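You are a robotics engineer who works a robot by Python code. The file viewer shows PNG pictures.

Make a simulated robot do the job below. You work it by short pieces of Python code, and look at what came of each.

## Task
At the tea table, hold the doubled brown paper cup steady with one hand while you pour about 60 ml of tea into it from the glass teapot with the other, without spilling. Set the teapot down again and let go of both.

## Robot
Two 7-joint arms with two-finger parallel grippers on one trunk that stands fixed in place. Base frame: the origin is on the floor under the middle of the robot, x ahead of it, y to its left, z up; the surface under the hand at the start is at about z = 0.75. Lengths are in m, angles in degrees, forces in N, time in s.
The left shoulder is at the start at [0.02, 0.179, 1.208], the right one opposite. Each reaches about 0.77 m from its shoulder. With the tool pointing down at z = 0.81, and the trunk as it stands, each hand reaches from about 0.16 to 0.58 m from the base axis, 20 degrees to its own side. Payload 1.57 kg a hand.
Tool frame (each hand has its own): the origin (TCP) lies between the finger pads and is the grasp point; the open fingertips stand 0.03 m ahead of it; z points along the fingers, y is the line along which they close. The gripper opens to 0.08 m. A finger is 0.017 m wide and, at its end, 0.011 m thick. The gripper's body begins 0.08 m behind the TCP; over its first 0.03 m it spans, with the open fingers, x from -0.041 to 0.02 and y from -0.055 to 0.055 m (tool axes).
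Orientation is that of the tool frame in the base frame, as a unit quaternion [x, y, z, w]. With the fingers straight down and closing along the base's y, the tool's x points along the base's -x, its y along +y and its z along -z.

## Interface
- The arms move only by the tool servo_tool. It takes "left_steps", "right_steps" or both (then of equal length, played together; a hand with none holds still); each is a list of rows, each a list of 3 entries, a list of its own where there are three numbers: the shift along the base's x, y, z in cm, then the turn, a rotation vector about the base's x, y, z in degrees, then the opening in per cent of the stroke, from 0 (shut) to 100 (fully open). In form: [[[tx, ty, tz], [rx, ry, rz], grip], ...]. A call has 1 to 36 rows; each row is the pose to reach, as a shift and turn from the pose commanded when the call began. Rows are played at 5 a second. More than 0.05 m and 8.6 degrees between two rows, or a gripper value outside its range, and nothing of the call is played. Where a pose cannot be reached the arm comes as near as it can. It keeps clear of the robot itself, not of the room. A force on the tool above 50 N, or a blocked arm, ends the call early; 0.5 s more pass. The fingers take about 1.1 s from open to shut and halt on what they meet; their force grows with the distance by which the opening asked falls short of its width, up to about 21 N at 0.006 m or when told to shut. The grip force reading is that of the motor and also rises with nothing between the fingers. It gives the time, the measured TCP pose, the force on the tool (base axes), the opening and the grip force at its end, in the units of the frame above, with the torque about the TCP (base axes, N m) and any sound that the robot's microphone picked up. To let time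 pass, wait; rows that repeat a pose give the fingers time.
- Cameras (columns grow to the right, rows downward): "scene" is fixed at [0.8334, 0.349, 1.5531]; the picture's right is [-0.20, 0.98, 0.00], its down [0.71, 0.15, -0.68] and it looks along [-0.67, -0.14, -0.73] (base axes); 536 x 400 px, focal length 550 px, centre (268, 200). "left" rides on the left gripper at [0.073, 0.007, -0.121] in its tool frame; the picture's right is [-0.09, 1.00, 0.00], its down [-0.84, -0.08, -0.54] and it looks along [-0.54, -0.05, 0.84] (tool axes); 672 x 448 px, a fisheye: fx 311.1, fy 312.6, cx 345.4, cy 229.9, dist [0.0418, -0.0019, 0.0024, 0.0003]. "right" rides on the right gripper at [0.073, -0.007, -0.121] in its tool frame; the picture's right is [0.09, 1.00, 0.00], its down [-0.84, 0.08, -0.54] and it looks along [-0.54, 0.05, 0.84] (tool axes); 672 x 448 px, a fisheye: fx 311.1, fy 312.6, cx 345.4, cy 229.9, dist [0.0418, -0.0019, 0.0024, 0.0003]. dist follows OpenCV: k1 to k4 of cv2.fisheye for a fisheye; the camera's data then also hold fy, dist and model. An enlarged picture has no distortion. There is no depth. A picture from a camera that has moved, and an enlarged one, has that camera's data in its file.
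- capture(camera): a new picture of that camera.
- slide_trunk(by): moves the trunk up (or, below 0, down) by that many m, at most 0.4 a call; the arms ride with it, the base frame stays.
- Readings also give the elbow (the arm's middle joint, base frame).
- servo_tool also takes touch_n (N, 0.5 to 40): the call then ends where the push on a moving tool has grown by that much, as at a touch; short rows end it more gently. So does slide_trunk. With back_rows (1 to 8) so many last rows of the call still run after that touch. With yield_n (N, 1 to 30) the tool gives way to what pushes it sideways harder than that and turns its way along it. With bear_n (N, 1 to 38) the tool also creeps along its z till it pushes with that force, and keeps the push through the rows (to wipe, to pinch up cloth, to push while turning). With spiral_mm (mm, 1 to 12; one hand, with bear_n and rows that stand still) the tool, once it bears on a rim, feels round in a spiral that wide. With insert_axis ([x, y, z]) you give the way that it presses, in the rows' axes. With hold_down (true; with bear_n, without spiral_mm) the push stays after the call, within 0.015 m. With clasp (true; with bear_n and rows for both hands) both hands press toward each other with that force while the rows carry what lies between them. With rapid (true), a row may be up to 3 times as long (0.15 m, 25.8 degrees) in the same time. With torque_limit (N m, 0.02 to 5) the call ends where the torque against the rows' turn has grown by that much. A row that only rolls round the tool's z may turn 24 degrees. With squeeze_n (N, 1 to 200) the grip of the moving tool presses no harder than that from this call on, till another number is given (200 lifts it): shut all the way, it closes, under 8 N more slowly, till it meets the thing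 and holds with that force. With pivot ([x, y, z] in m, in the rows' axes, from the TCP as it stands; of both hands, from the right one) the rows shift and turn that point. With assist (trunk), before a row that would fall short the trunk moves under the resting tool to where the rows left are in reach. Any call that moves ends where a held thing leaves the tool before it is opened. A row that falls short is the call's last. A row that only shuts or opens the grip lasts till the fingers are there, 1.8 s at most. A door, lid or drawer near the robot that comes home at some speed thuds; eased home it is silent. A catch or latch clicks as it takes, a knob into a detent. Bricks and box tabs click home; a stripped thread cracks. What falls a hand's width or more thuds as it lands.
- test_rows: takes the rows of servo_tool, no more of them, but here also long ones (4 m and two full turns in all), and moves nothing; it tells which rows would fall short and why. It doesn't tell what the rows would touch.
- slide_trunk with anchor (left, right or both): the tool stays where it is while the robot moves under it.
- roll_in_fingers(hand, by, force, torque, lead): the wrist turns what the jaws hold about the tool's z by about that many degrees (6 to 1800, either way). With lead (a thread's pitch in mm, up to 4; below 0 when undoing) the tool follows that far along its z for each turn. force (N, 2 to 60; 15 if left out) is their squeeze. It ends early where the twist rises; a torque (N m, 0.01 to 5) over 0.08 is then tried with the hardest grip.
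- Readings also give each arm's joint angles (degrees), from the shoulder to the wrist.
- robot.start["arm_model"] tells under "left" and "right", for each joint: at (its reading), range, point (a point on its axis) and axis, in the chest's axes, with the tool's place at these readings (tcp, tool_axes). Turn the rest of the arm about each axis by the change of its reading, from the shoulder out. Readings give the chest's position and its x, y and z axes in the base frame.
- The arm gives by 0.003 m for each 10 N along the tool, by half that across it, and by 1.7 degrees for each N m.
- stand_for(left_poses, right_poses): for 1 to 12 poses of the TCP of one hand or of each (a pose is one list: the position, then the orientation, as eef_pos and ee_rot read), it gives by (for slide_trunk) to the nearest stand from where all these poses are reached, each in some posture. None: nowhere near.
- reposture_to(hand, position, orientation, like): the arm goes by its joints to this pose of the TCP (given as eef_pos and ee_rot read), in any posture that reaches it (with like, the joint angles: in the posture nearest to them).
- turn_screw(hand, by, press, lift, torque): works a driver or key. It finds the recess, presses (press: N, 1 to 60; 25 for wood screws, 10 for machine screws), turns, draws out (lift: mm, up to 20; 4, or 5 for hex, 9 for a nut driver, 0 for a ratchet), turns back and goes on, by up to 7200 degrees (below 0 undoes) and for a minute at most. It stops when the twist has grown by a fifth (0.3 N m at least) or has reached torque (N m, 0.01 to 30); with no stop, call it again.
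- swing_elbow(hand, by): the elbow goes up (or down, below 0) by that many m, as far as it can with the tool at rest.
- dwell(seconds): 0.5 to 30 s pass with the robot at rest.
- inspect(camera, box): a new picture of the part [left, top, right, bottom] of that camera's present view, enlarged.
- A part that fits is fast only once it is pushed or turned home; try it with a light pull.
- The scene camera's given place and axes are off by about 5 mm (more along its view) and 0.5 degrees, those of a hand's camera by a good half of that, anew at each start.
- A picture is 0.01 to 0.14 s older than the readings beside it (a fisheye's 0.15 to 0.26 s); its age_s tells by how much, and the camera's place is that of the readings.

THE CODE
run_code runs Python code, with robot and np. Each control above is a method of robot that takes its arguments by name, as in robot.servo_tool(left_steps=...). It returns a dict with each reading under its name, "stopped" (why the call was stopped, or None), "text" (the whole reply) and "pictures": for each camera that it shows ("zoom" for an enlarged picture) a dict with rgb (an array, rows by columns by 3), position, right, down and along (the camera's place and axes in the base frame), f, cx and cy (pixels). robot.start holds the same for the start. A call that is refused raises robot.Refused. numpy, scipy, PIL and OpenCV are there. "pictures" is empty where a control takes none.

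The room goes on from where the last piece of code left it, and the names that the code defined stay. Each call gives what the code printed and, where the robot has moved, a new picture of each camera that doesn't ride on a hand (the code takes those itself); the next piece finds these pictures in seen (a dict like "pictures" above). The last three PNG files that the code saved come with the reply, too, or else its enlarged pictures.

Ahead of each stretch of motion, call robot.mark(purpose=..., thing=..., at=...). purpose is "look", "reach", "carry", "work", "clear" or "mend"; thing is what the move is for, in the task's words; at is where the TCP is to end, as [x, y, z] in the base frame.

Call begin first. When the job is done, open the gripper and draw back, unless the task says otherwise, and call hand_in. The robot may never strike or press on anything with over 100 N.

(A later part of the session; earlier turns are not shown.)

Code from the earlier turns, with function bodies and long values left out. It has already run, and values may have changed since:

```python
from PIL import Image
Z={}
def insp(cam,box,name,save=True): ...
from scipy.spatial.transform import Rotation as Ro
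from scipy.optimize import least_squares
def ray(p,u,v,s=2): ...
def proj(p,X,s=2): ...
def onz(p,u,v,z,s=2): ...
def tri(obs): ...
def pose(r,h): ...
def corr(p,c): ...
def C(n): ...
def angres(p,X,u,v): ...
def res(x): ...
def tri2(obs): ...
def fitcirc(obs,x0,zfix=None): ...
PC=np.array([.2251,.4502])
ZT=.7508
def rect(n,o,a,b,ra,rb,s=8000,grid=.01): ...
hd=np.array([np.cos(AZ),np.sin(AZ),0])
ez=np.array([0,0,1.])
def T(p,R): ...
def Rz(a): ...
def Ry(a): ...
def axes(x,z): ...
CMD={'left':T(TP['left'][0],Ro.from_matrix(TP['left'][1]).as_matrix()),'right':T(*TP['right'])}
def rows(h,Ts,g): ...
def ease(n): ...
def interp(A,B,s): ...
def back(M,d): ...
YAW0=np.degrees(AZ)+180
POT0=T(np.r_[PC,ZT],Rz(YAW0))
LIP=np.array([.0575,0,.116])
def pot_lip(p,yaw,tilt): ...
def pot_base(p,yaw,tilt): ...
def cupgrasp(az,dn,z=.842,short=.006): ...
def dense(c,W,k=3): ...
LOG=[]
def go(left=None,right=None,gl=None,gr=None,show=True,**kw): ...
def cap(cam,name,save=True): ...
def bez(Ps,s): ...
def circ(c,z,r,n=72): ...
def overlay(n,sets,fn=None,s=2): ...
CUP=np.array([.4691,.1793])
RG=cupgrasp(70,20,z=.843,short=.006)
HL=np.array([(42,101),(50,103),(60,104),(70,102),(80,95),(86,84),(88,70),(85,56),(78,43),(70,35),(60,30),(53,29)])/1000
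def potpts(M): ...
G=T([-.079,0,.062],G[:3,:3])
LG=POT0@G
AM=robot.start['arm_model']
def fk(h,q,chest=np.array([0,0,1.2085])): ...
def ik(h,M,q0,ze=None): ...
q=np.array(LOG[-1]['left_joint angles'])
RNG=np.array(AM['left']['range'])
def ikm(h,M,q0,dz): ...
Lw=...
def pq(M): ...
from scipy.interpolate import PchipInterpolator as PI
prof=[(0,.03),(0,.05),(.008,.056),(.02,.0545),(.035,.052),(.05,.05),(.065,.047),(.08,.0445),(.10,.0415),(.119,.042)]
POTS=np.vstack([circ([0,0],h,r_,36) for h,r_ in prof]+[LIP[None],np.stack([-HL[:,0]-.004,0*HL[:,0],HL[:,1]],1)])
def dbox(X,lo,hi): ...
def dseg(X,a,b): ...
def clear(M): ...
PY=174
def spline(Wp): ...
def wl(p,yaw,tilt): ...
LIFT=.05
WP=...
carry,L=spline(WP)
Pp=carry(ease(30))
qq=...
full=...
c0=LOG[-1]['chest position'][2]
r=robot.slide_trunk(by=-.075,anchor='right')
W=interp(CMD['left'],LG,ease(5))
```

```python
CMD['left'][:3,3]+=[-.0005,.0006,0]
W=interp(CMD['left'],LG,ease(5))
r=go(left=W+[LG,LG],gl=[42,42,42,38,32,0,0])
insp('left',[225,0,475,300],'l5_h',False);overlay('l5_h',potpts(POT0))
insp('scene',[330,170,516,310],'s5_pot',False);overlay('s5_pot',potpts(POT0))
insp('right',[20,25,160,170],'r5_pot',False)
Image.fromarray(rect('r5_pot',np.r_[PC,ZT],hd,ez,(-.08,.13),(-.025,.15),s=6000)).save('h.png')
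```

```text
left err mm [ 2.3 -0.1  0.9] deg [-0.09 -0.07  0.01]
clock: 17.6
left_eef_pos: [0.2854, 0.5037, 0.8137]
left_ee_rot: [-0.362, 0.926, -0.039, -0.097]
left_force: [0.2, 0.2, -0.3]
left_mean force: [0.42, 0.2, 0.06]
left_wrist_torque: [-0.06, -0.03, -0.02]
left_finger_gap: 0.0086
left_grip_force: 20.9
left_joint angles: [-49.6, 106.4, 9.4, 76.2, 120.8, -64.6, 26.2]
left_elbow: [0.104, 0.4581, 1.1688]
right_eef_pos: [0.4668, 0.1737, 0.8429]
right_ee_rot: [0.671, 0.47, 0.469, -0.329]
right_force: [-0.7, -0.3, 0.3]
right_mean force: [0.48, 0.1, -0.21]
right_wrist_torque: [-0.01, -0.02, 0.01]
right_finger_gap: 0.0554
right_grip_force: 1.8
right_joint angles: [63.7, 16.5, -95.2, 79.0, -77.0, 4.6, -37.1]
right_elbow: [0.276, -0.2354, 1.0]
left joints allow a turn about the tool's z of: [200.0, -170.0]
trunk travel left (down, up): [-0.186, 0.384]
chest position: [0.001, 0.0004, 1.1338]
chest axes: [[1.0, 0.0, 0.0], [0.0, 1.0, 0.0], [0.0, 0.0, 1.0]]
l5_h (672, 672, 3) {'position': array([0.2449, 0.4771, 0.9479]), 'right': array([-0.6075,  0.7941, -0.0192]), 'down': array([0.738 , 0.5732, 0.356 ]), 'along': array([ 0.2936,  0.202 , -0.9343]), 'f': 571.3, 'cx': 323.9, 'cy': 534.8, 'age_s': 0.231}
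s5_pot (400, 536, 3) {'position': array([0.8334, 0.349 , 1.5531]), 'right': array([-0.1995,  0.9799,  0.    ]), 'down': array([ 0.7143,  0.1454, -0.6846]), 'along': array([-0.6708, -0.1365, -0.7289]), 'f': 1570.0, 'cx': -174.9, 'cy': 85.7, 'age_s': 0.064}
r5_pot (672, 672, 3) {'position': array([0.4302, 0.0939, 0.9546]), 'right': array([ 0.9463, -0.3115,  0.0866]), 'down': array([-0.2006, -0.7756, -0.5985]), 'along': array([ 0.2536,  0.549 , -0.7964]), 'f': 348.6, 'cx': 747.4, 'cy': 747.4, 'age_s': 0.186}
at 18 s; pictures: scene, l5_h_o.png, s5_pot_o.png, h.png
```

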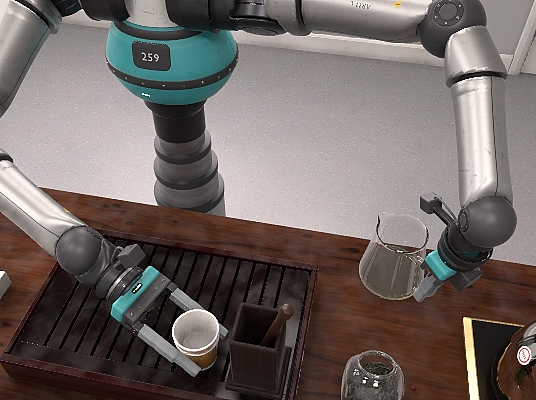

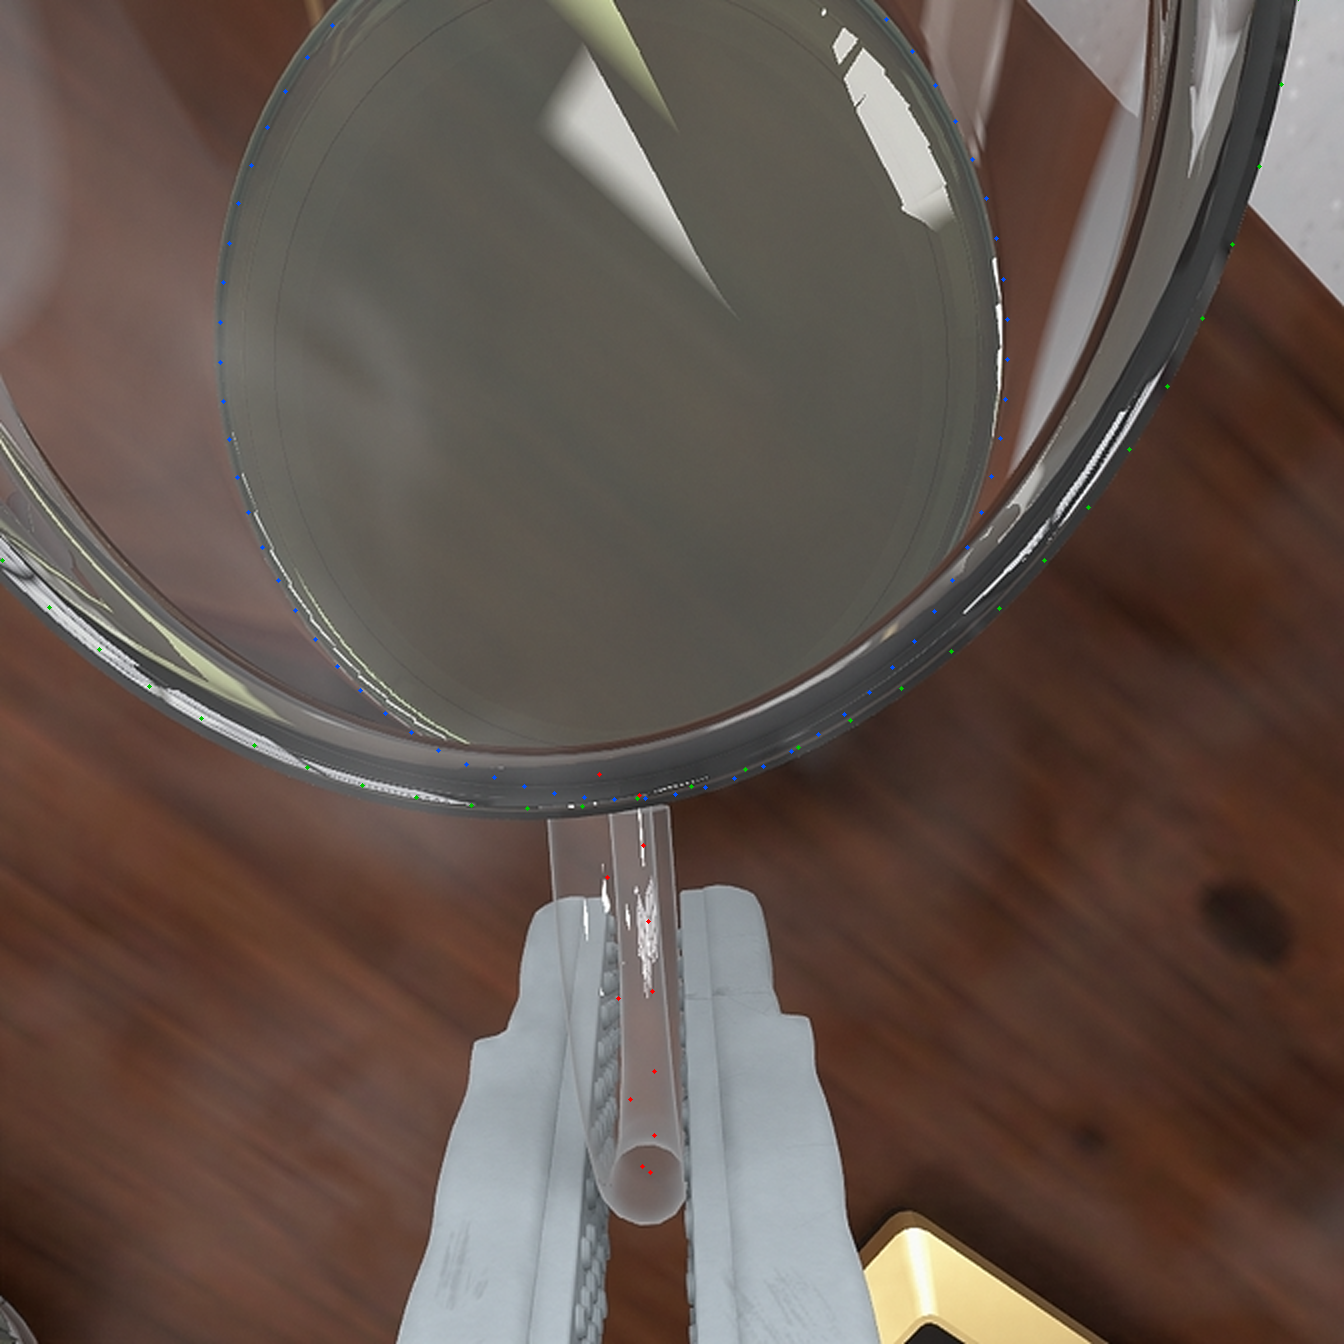

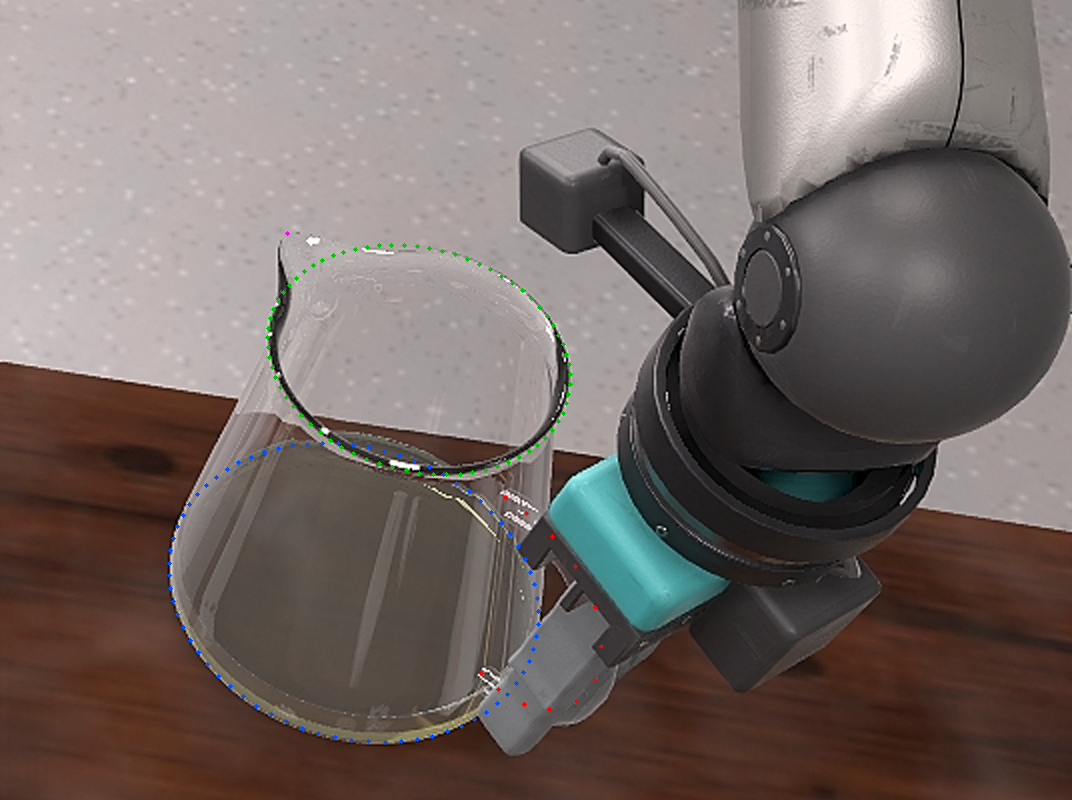

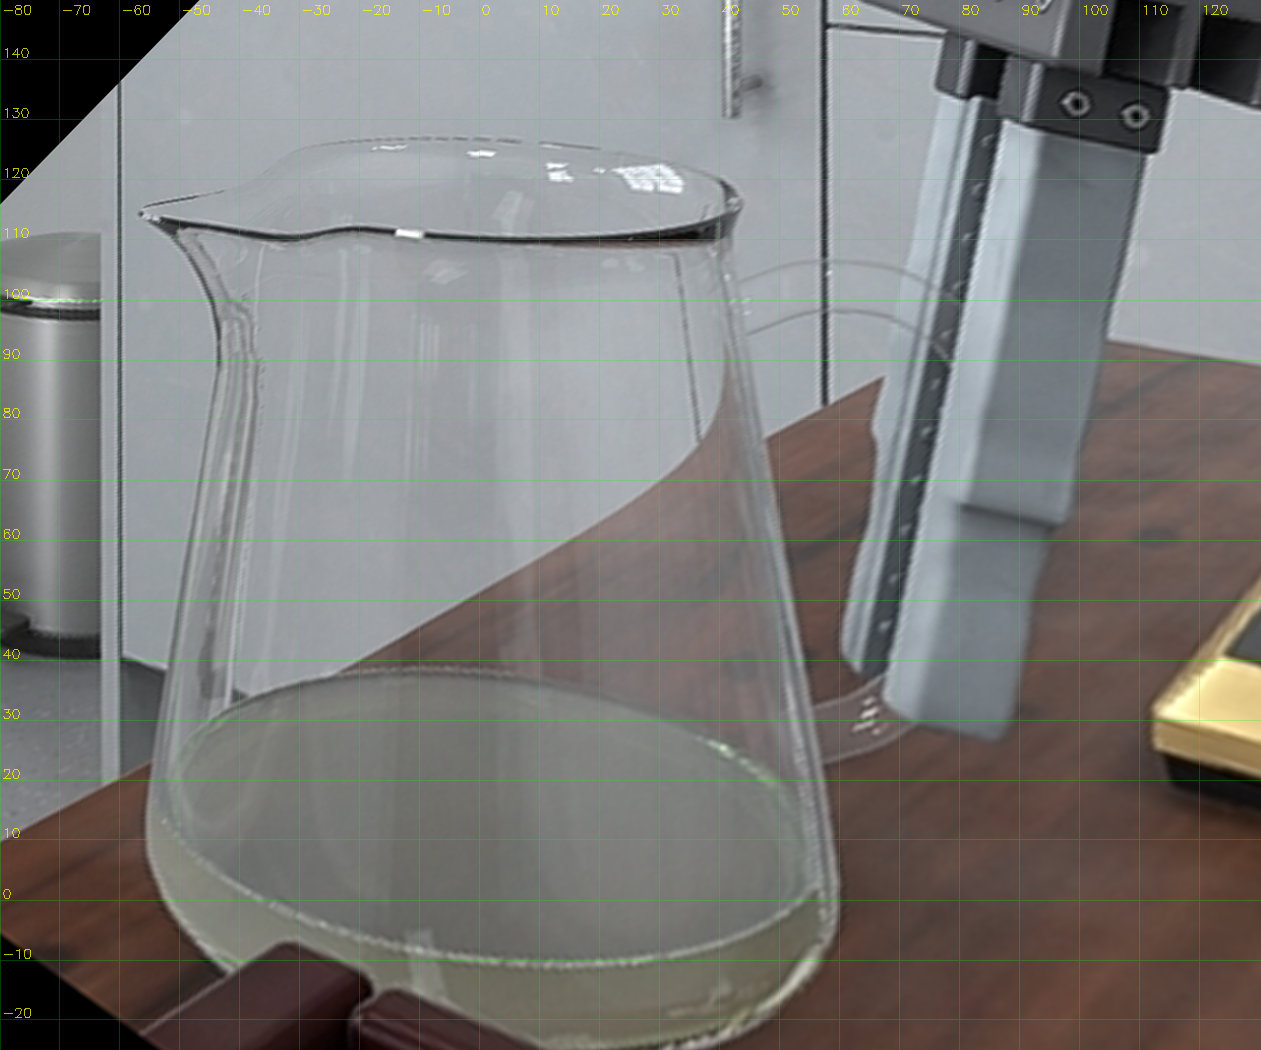

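```python
# cup, inner shape (right camera + scene camera)
rimo={'r4_cup':[(138,430),(175,280),(290,180),(450,115),(620,98),(800,122),(980,195),(1120,310),(1188,480),(1150,630),(1040,735),(880,800),(720,817),(540,795),(370,730),(230,620)]}
print('rim outer',fitcirc(rimo,[.469,.179,.879,.032],.879))
print('rim inner',fitcirc({'r4_cup':[(185,430),(240,270),(400,160),(620,128),(800,152),(1000,245),(1120,370),(1146,480),(1090,630),(950,725),(720,762),(540,738),(400,685),(260,580)]},[.469,.179,.879,.03],.879))
print('rim both',fitcirc({**rimo,'s2_cup':[(350,510),(380,425),(445,377),(525,362),(605,385),(650,440),(663,500),(630,578),(560,630),(495,642),(420,625),(368,575)]},[.469,.179,.879,.032]))
fl={'r4_cup':[(415,690),(470,660),(530,642),(600,635),(680,645),(740,665),(810,703),(845,735)],'s2_cup':[(420,590),(440,553),(480,525),(530,513),(575,515),(612,533),(627,550)]}
print('floor',fitcirc(fl,[.469,.179,.82,.023]))
print('floor0',fitcirc({'s_cup':[(212,425),(230,388),(275,357),(330,345),(380,353),(420,385)],'r_cup':[(200,735),(250,752),(310,740),(360,695),(385,630)]},[.469,.179,.82,.023]))
# pot volume against tilt
g=np.mgrid[-55:55.1:.5,0:120:.5];Xg,Hg=g[0],g[1]+.25
def rin(h):return np.interp(h,[2.99,3,5,9,20,50,80,100,108,119],[0,49,52.5,54,52.6,47.8,42.6,39.4,38.3,40])
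Wd=2*np.sqrt(np.maximum(0,rin(Hg)**2-Xg**2))*.25/1000
V0=Wd[Hg<18.3].sum();print('V0',V0)
spoutin=np.array([(41,88),(40.5,93),(41,99),(43,105),(47,110),(52,113.5),(56.5,115.5)])
def keep(t,pts=spoutin):
    t=np.radians(t);lv=(pts[:,1]*np.cos(t)-pts[:,0]*np.sin(t)).max()
    return Wd[Hg*np.cos(t)-Xg*np.sin(t)<lv].sum()
for t in range(56,94,2):print(t,round(keep(t)),round(keep(t,np.array([(40,119)]))),round(keep(t,np.array([(56.5,115.5)]))))
PY=172
WP=[[*PC,ZT+LIFT,YAW0,0],[.238,.42,.88,YAW0-3,0],[.295,.30,.955,205,0],[.385,.215,.99,186,12],wl([.40,.195,1.025],177,33),wl([.46,.183,.985],173,49),wl([.478,.178,.912],PY,56)]
carry,L=spline(WP);print(L)
Pp=carry(np.linspace(0,1,25));qq=np.array(LOG[-1]['left_joint angles'])
for M in Pp[8:]:
    qq,e,el=ikm('left',M@G,qq,-.075);print(clear(M).round(0),back(M@G,.21)[:3,3].round(3),qq.round(0))
print(robot.test_rows(left_steps=rows('left',[M@G for M in Pp]+[pot_lip([.478,.178,.895],PY,t)@G for t in (64,72,80,88,92)],0))['text'])
```

```text
rim outer (array([0.4677, 0.1789, 0.879 , 0.0323]), 0.27)
rim inner (array([0.4677, 0.1788, 0.879 , 0.0291]), 0.2)
rim both (array([0.4677, 0.1788, 0.8791, 0.0322]), 0.3)
floor (array([0.4679, 0.1795, 0.8301, 0.0253]), 0.22)
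floor0 (array([0.4687, 0.1782, 0.8301, 0.0253]), 0.28)
V0 136.91714260776843
56 303 409 253
58 279 380 226
60 256 351 200
62 234 323 175
64 212 295 152
66 192 269 131
68 172 243 111
70 154 218 92
72 136 195 75
74 121 172 59
76 107 150 45
78 92 129 33
80 79 109 22
82 66 91 13
84 55 73 7
86 44 57 2
88 35 42 0
90 27 29 0
92 18 17 0
0.6786335065617116
[102. 111. 141. 157. 155. 134.] [0.397 0.368 1.217] [-34. 122.  27.  92. 125. -87.  42.]
[ 93.  92. 151. 143. 136. 143.] [0.412 0.341 1.227] [-41. 124.  38.  91. 123. -91.  44.]
[ 86.  80. 159. 131. 119. 154.] [0.425 0.311 1.239] [-44. 128.  43.  89. 124. -91.  43.]
[ 79.  76. 166. 122.  97. 167.] [0.434 0.28  1.253] [-46. 132.  47.  88. 123. -91.  43.]
[ 76.  79. 171. 118.  74. 179.] [0.441 0.251 1.265] [-48. 135.  52.  87. 122. -90.  42.]
[ 76.  73. 172. 117.  55. 187.] [0.446 0.23  1.274] [-49. 138.  55.  85. 120. -89.  41.]
[ 74.  65. 170. 115.  43. 190.] [0.452 0.217 1.278] [-51. 140.  56.  83. 119. -87.  39.]
[ 64.  54. 162. 105.  32. 189.] [0.457 0.208 1.276] [-52. 142.  57.  82. 117. -84.  37.]
[ 48.  46. 151.  88.  30. 186.] [0.462 0.202 1.271] [-52. 143.  56.  81. 115. -79.  36.]
[ 29.  40. 140.  68.  35. 183.] [0.465 0.197 1.263] [-53. 144.  56.  80. 113. -74.  35.]
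[ 20.  42. 129.  56.  40. 180.] [0.468 0.194 1.255] [-54. 145.  55.  81. 110. -69.  35.]
[ 17.  52. 122.  49.  43. 181.] [0.469 0.19  1.248] [-55. 145.  55.  81. 107. -64.  36.]
[ 22.  70. 116.  44.  47. 187.] [0.468 0.186 1.24 ] [-55. 146.  54.  82. 104. -58.  37.]
[ 41.  83. 111.  47.  53. 197.] [0.467 0.184 1.229] [-56. 146.  53.  83.  99. -52.  40.]
[ 49.  86. 105.  55.  54. 205.] [0.463 0.182 1.216] [-56. 145.  52.  85.  94. -47.  44.]
[ 44.  83.  84.  47.  45. 204.] [0.459 0.182 1.186] [-57. 145.  49.  88.  86. -40.  51.]
[ 31.  76.  55.  26.  38. 195.] [0.453 0.181 1.146] [-60. 146.  46.  91.  75. -35.  61.]
every row is in reach
at 18 s; pictures: scene
```

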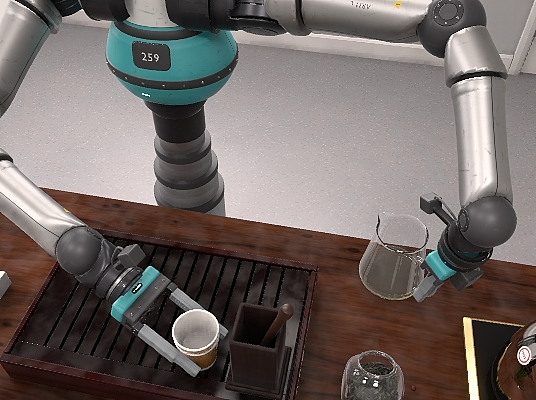

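```python
CUP=np.array([.4677,.1788])
WP[-1]=wl([.477,.1776,.910],PY,57)
carry,L=spline(WP)
robot.mark(purpose='carry',thing='glass teapot',at=(carry([1.])[0]@G)[:3,3].round(4).tolist())
M1=carry([0.])[0]
r=go(left=interp(CMD['left'],M1@G,ease(6)),gl=0)
insp('left',[225,0,475,300],'l6_h',False);overlay('l6_h',potpts(M1))
insp('scene',[330,150,516,290],'s6_pot',False);overlay('s6_pot',potpts(M1))
insp('right',[305,165,395,225],'r6_floor')
```

```text
left err mm [-0.7  0.1 -0.5] deg [ 0.05 -0.15 -0.15]
clock: 19.2
left_eef_pos: [0.2824, 0.5039, 0.8623]
left_ee_rot: [-0.361, 0.927, -0.038, -0.096]
left_force: [-0.4, 0.6, -3.1]
left_wrist_torque: [0.17, -0.18, 0.02]
left_finger_gap: 0.0086
left_grip_force: 21.4
left_joint angles: [-29.5, 103.3, 1.0, 80.1, 114.7, -74.2, 29.8]
left_elbow: [0.0767, 0.4621, 1.1796]
right_eef_pos: [0.4669, 0.1737, 0.8428]
right_ee_rot: [0.672, 0.47, 0.469, -0.328]
right_force: [-1.0, -0.5, 1.1]
right_wrist_torque: [0.01, -0.02, 0.04]
right_finger_gap: 0.0554
right_grip_force: 2.5
right_joint angles: [63.7, 16.5, -95.2, 79.0, -77.0, 4.6, -37.1]
right_elbow: [0.276, -0.2354, 1.0]
left joints allow a turn about the tool's z of: [200.0, -160.0]
trunk travel left (down, up): [-0.186, 0.384]
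chest position: [0.0011, 0.0006, 1.1337]
chest axes: [[1.0, 0.0, -0.0001], [0.0, 1.0, -0.0002], [0.0001, 0.0002, 1.0]]
l6_h (672, 672, 3) {'position': array([0.244 , 0.4772, 0.9954]), 'right': array([-0.6082,  0.7934, -0.0209]), 'down': array([0.736 , 0.5736, 0.3596]), 'along': array([ 0.2973,  0.2034, -0.9328]), 'f': 571.3, 'cx': 323.9, 'cy': 534.8, 'age_s': 0.232}
s6_pot (400, 536, 3) {'position': array([0.8334, 0.349 , 1.5531]), 'right': array([-0.1995,  0.9799,  0.    ]), 'down': array([ 0.7143,  0.1454, -0.6846]), 'along': array([-0.6708, -0.1365, -0.7289]), 'f': 1570.0, 'cx': -174.9, 'cy': 142.9, 'age_s': 0.065}
r6_floor (672, 672, 3) {'position': array([0.4302, 0.094 , 0.9545]), 'right': array([ 0.9463, -0.3116,  0.0864]), 'down': array([-0.2008, -0.7756, -0.5984]), 'along': array([ 0.2535,  0.5489, -0.7965]), 'f': 2279.0, 'cx': 301.2, 'cy': 595.0, 'age_s': 0.186}
at 19 s; pictures: scene, l6_h_o.png, s6_pot_o.png, r6_floor.png
```

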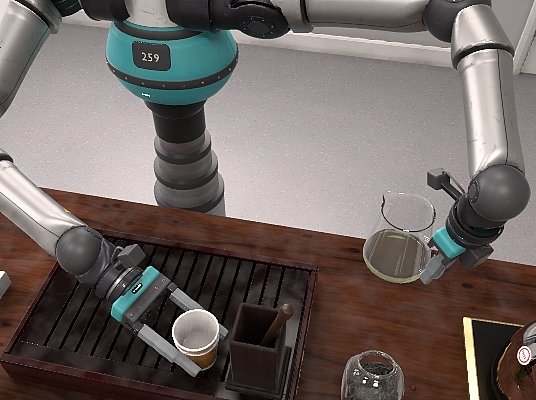

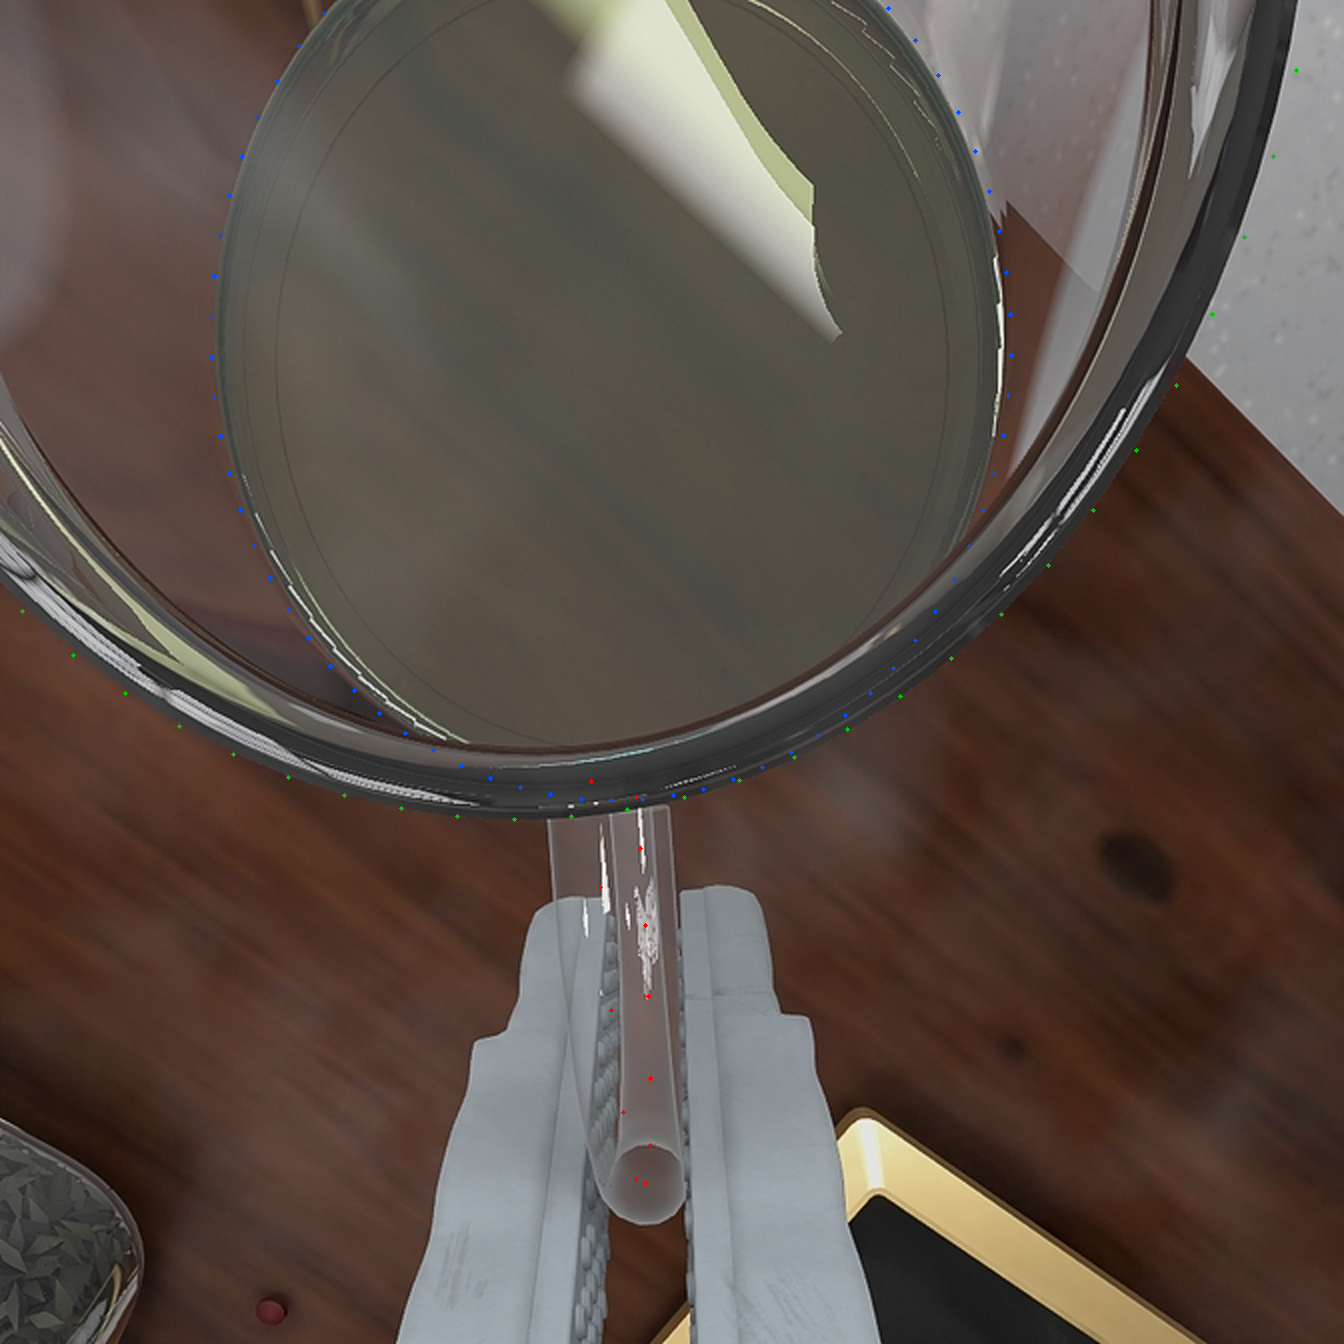

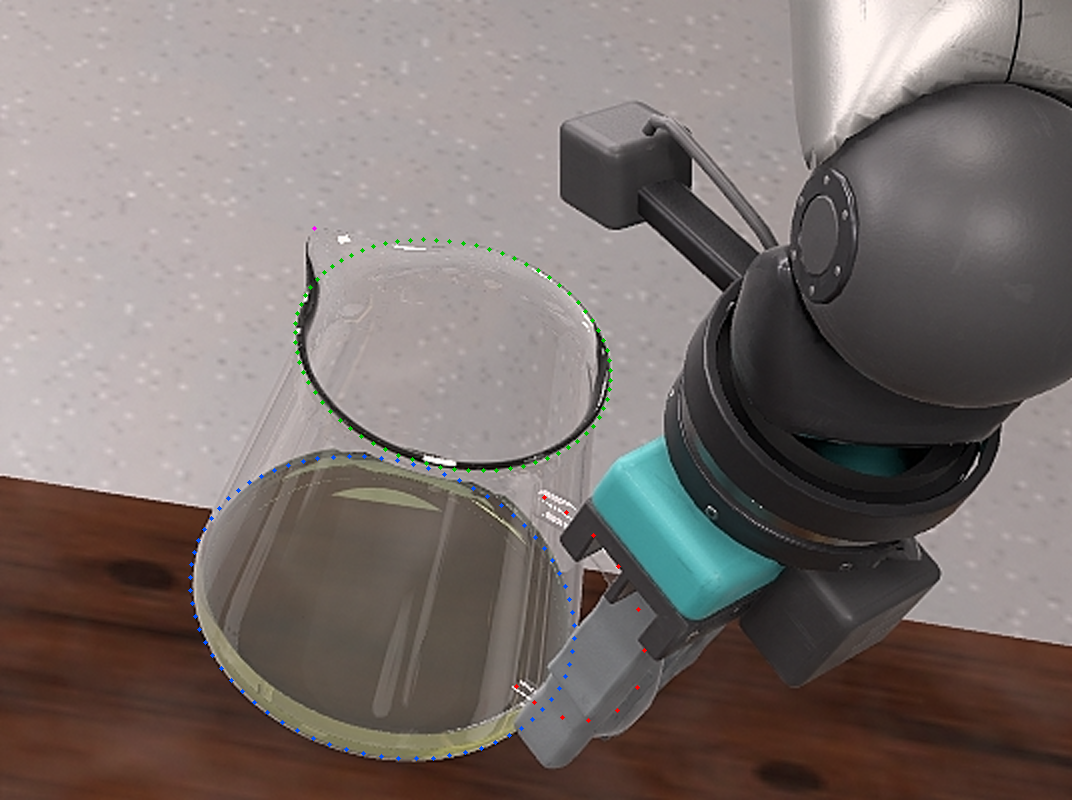

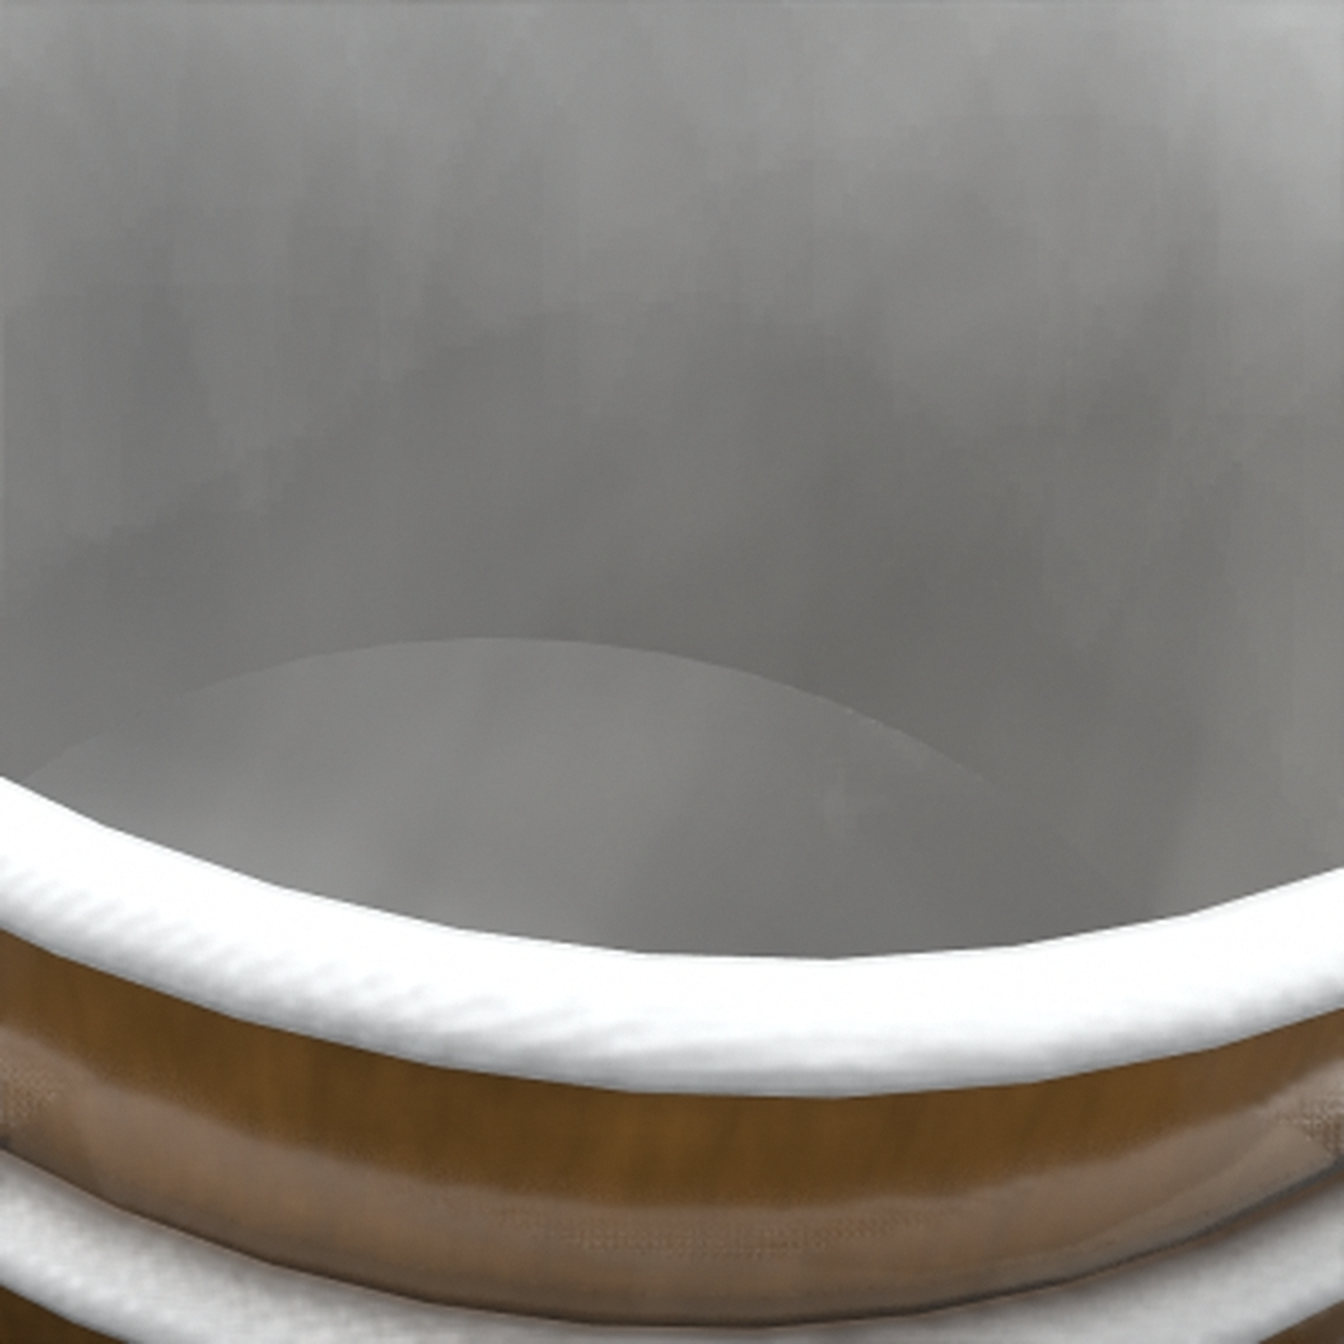

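```python
Pp=carry(ease(34));W=[M@G for M in Pp]
print(np.min([clear(M) for M in Pp],0).round(0))
t=robot.test_rows(left_steps=rows('left',W,0))['text'];print(t)
def rcup(z):return .0253+(z-.830)*(.0293-.0253)/.049
def vcup(z):return np.pi/3*(z-.830)*(rcup(z)**2+rcup(z)*.0253+.0253**2)*1e6
zz=np.linspace(.83,.88,200)
def zlev(v):return np.interp(v,vcup(zz),zz)
def scale():return [circ(CUP+[.0002,.0007]*np.array((.879-zlev(v))/.049),zlev(v),rcup(zlev(v)),72)[0:30] for v in (0,20,40,60,80)]
if t.startswith('every'):
    r=go(left=W,gl=0)
    cap('right','r7',False);overlay('r7',potpts(Pp[-1]))
    insp('scene',[110,240,324,400],'s7',False);overlay('s7',potpts(Pp[-1])+[circ(CUP,.879,.029)])
```

```text
[ 17.  40.  55.  25.  31. 113.]
every row is in reach
left err mm [1.4 0.  0.6] deg [0.02 0.2  0.18]
clock: 26.2
left_eef_pos: [0.5969, 0.161, 0.9957]
left_ee_rot: [0.063, 0.922, -0.026, 0.38]
left_force: [-0.3, -0.3, -3.4]
left_wrist_torque: [-0.02, -0.1, 0.0]
left_finger_gap: 0.0086
left_grip_force: 21.1
left_joint angles: [-58.1, 146.2, 43.4, 92.1, 73.1, -33.0, 64.7]
left_elbow: [0.2474, 0.3253, 1.2485]
right_eef_pos: [0.4671, 0.1737, 0.8428]
right_ee_rot: [0.672, 0.47, 0.469, -0.328]
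right_force: [0.3, -0.7, -0.1]
right_wrist_torque: [-0.02, 0.0, 0.04]
right_finger_gap: 0.0554
right_grip_force: 2.3
right_joint angles: [63.8, 16.5, -95.3, 79.0, -76.8, 4.5, -37.2]
right_elbow: [0.276, -0.2354, 1.0]
left joints allow a turn about the tool's z of: [240.0, -110.0]
trunk travel left (down, up): [-0.186, 0.384]
chest position: [0.0013, 0.0005, 1.1336]
chest axes: [[1.0, 0.0, -0.0003], [0.0, 1.0, -0.0001], [0.0003, 0.0001, 1.0]]
s7 (400, 536, 3) {'position': array([0.8334, 0.349 , 1.5531]), 'right': array([-0.1995,  0.9799,  0.    ]), 'down': array([ 0.7143,  0.1454, -0.6846]), 'along': array([-0.6708, -0.1365, -0.7289]), 'f': 1373.7, 'cx': 395.5, 'cy': -100.0, 'age_s': 0.066}
at 26 s; pictures: scene, r7_o.png, s7_o.png
```

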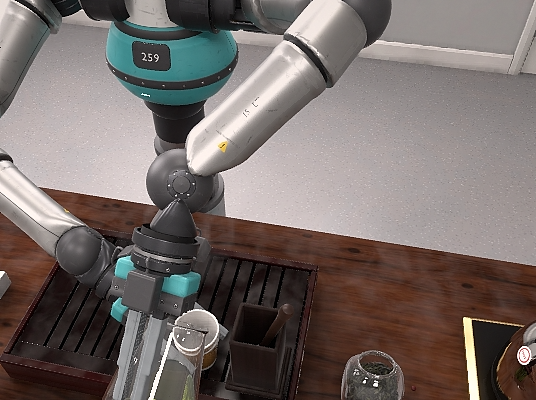

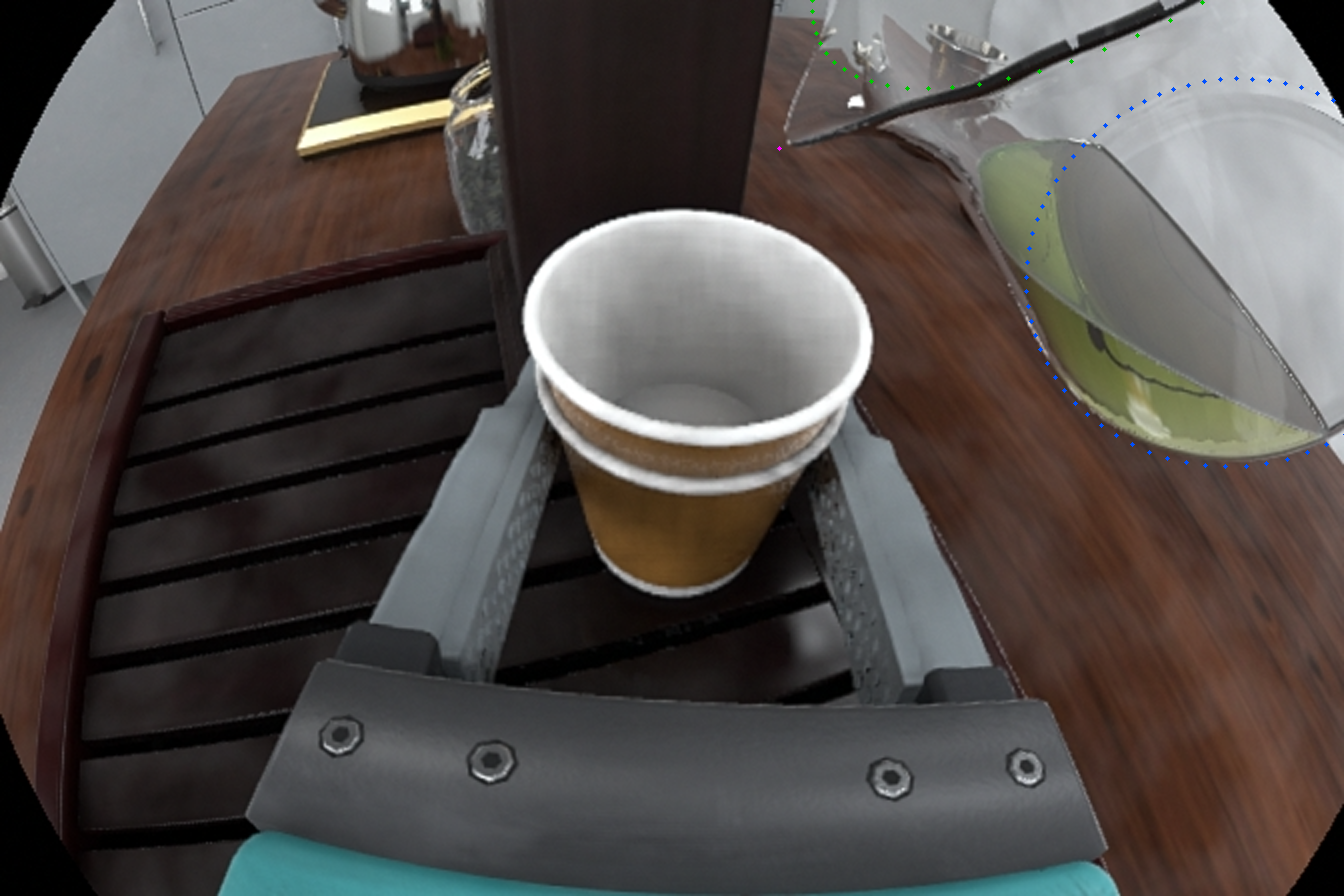

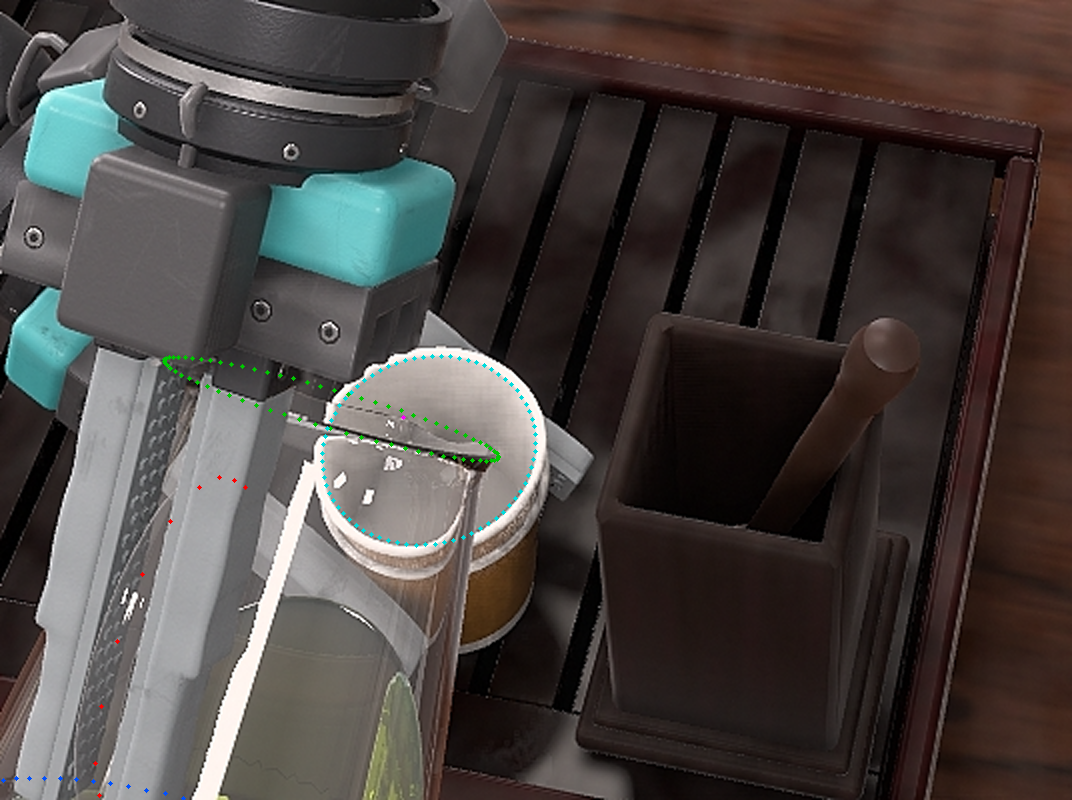

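```python
LP=np.array([.4755,.1777,.893])
robot.mark(purpose='work',thing='glass teapot',at=(pot_lip(LP,PY,80)@G)[:3,3].round(4).tolist())
s=ease(9)
Pp=[pot_lip(np.array([.477,.1776,.910])*(1-u)+LP*u,PY,57+13*u) for u in s];W=[M@G for M in Pp]
print(np.min([clear(M) for M in Pp],0).round(0))
t=robot.test_rows(left_steps=rows('left',W+[pot_lip(LP,PY,a)@G for a in (74,78,82,86)],0))['text'];print(t)
def look(n):
    robot_p=robot.inspect(camera='right',box=[255,20,545,260])['pictures']['zoom'];Z[n]=robot_p
    overlay(n,scale())
if t.startswith('every'):
    r=go(left=W,gl=0);TILT=70
    look('r8')
    cap('right','r8f')
```

```text
[ 23.  68.  55.  12.  36. 192.]
every row is in reach
left err mm [ 1.1 -1.1  1. ] deg [-0.16  0.26  0.04]
clock: 28.5
left_eef_pos: [0.5731, 0.163, 1.0038]
left_ee_rot: [0.06, 0.874, -0.035, 0.482]
left_force: [1.7, -0.6, -3.4]
left_wrist_torque: [0.0, -0.03, -0.03]
left_finger_gap: 0.0086
left_grip_force: 21.4
left_joint angles: [-62.0, 135.3, 49.0, 107.7, 35.4, -39.9, 91.0]
left_elbow: [0.2241, 0.3675, 1.2205]
right_eef_pos: [0.467, 0.1737, 0.8428]
right_ee_rot: [0.672, 0.47, 0.469, -0.328]
right_force: [-0.3, -0.2, 0.4]
right_wrist_torque: [0.01, -0.02, 0.02]
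right_finger_gap: 0.0554
right_grip_force: 1.7
right_joint angles: [63.8, 16.5, -95.3, 79.0, -76.8, 4.5, -37.2]
right_elbow: [0.276, -0.2354, 1.0]
left joints allow a turn about the tool's z of: [280.0, -80.0]
trunk travel left (down, up): [-0.186, 0.384]
chest position: [0.0012, 0.0005, 1.1336]
chest axes: [[1.0, 0.0, -0.0002], [0.0, 1.0, -0.0001], [0.0002, 0.0001, 1.0]]
at 28 s; pictures: scene, r8_o.png, r8f.png
```

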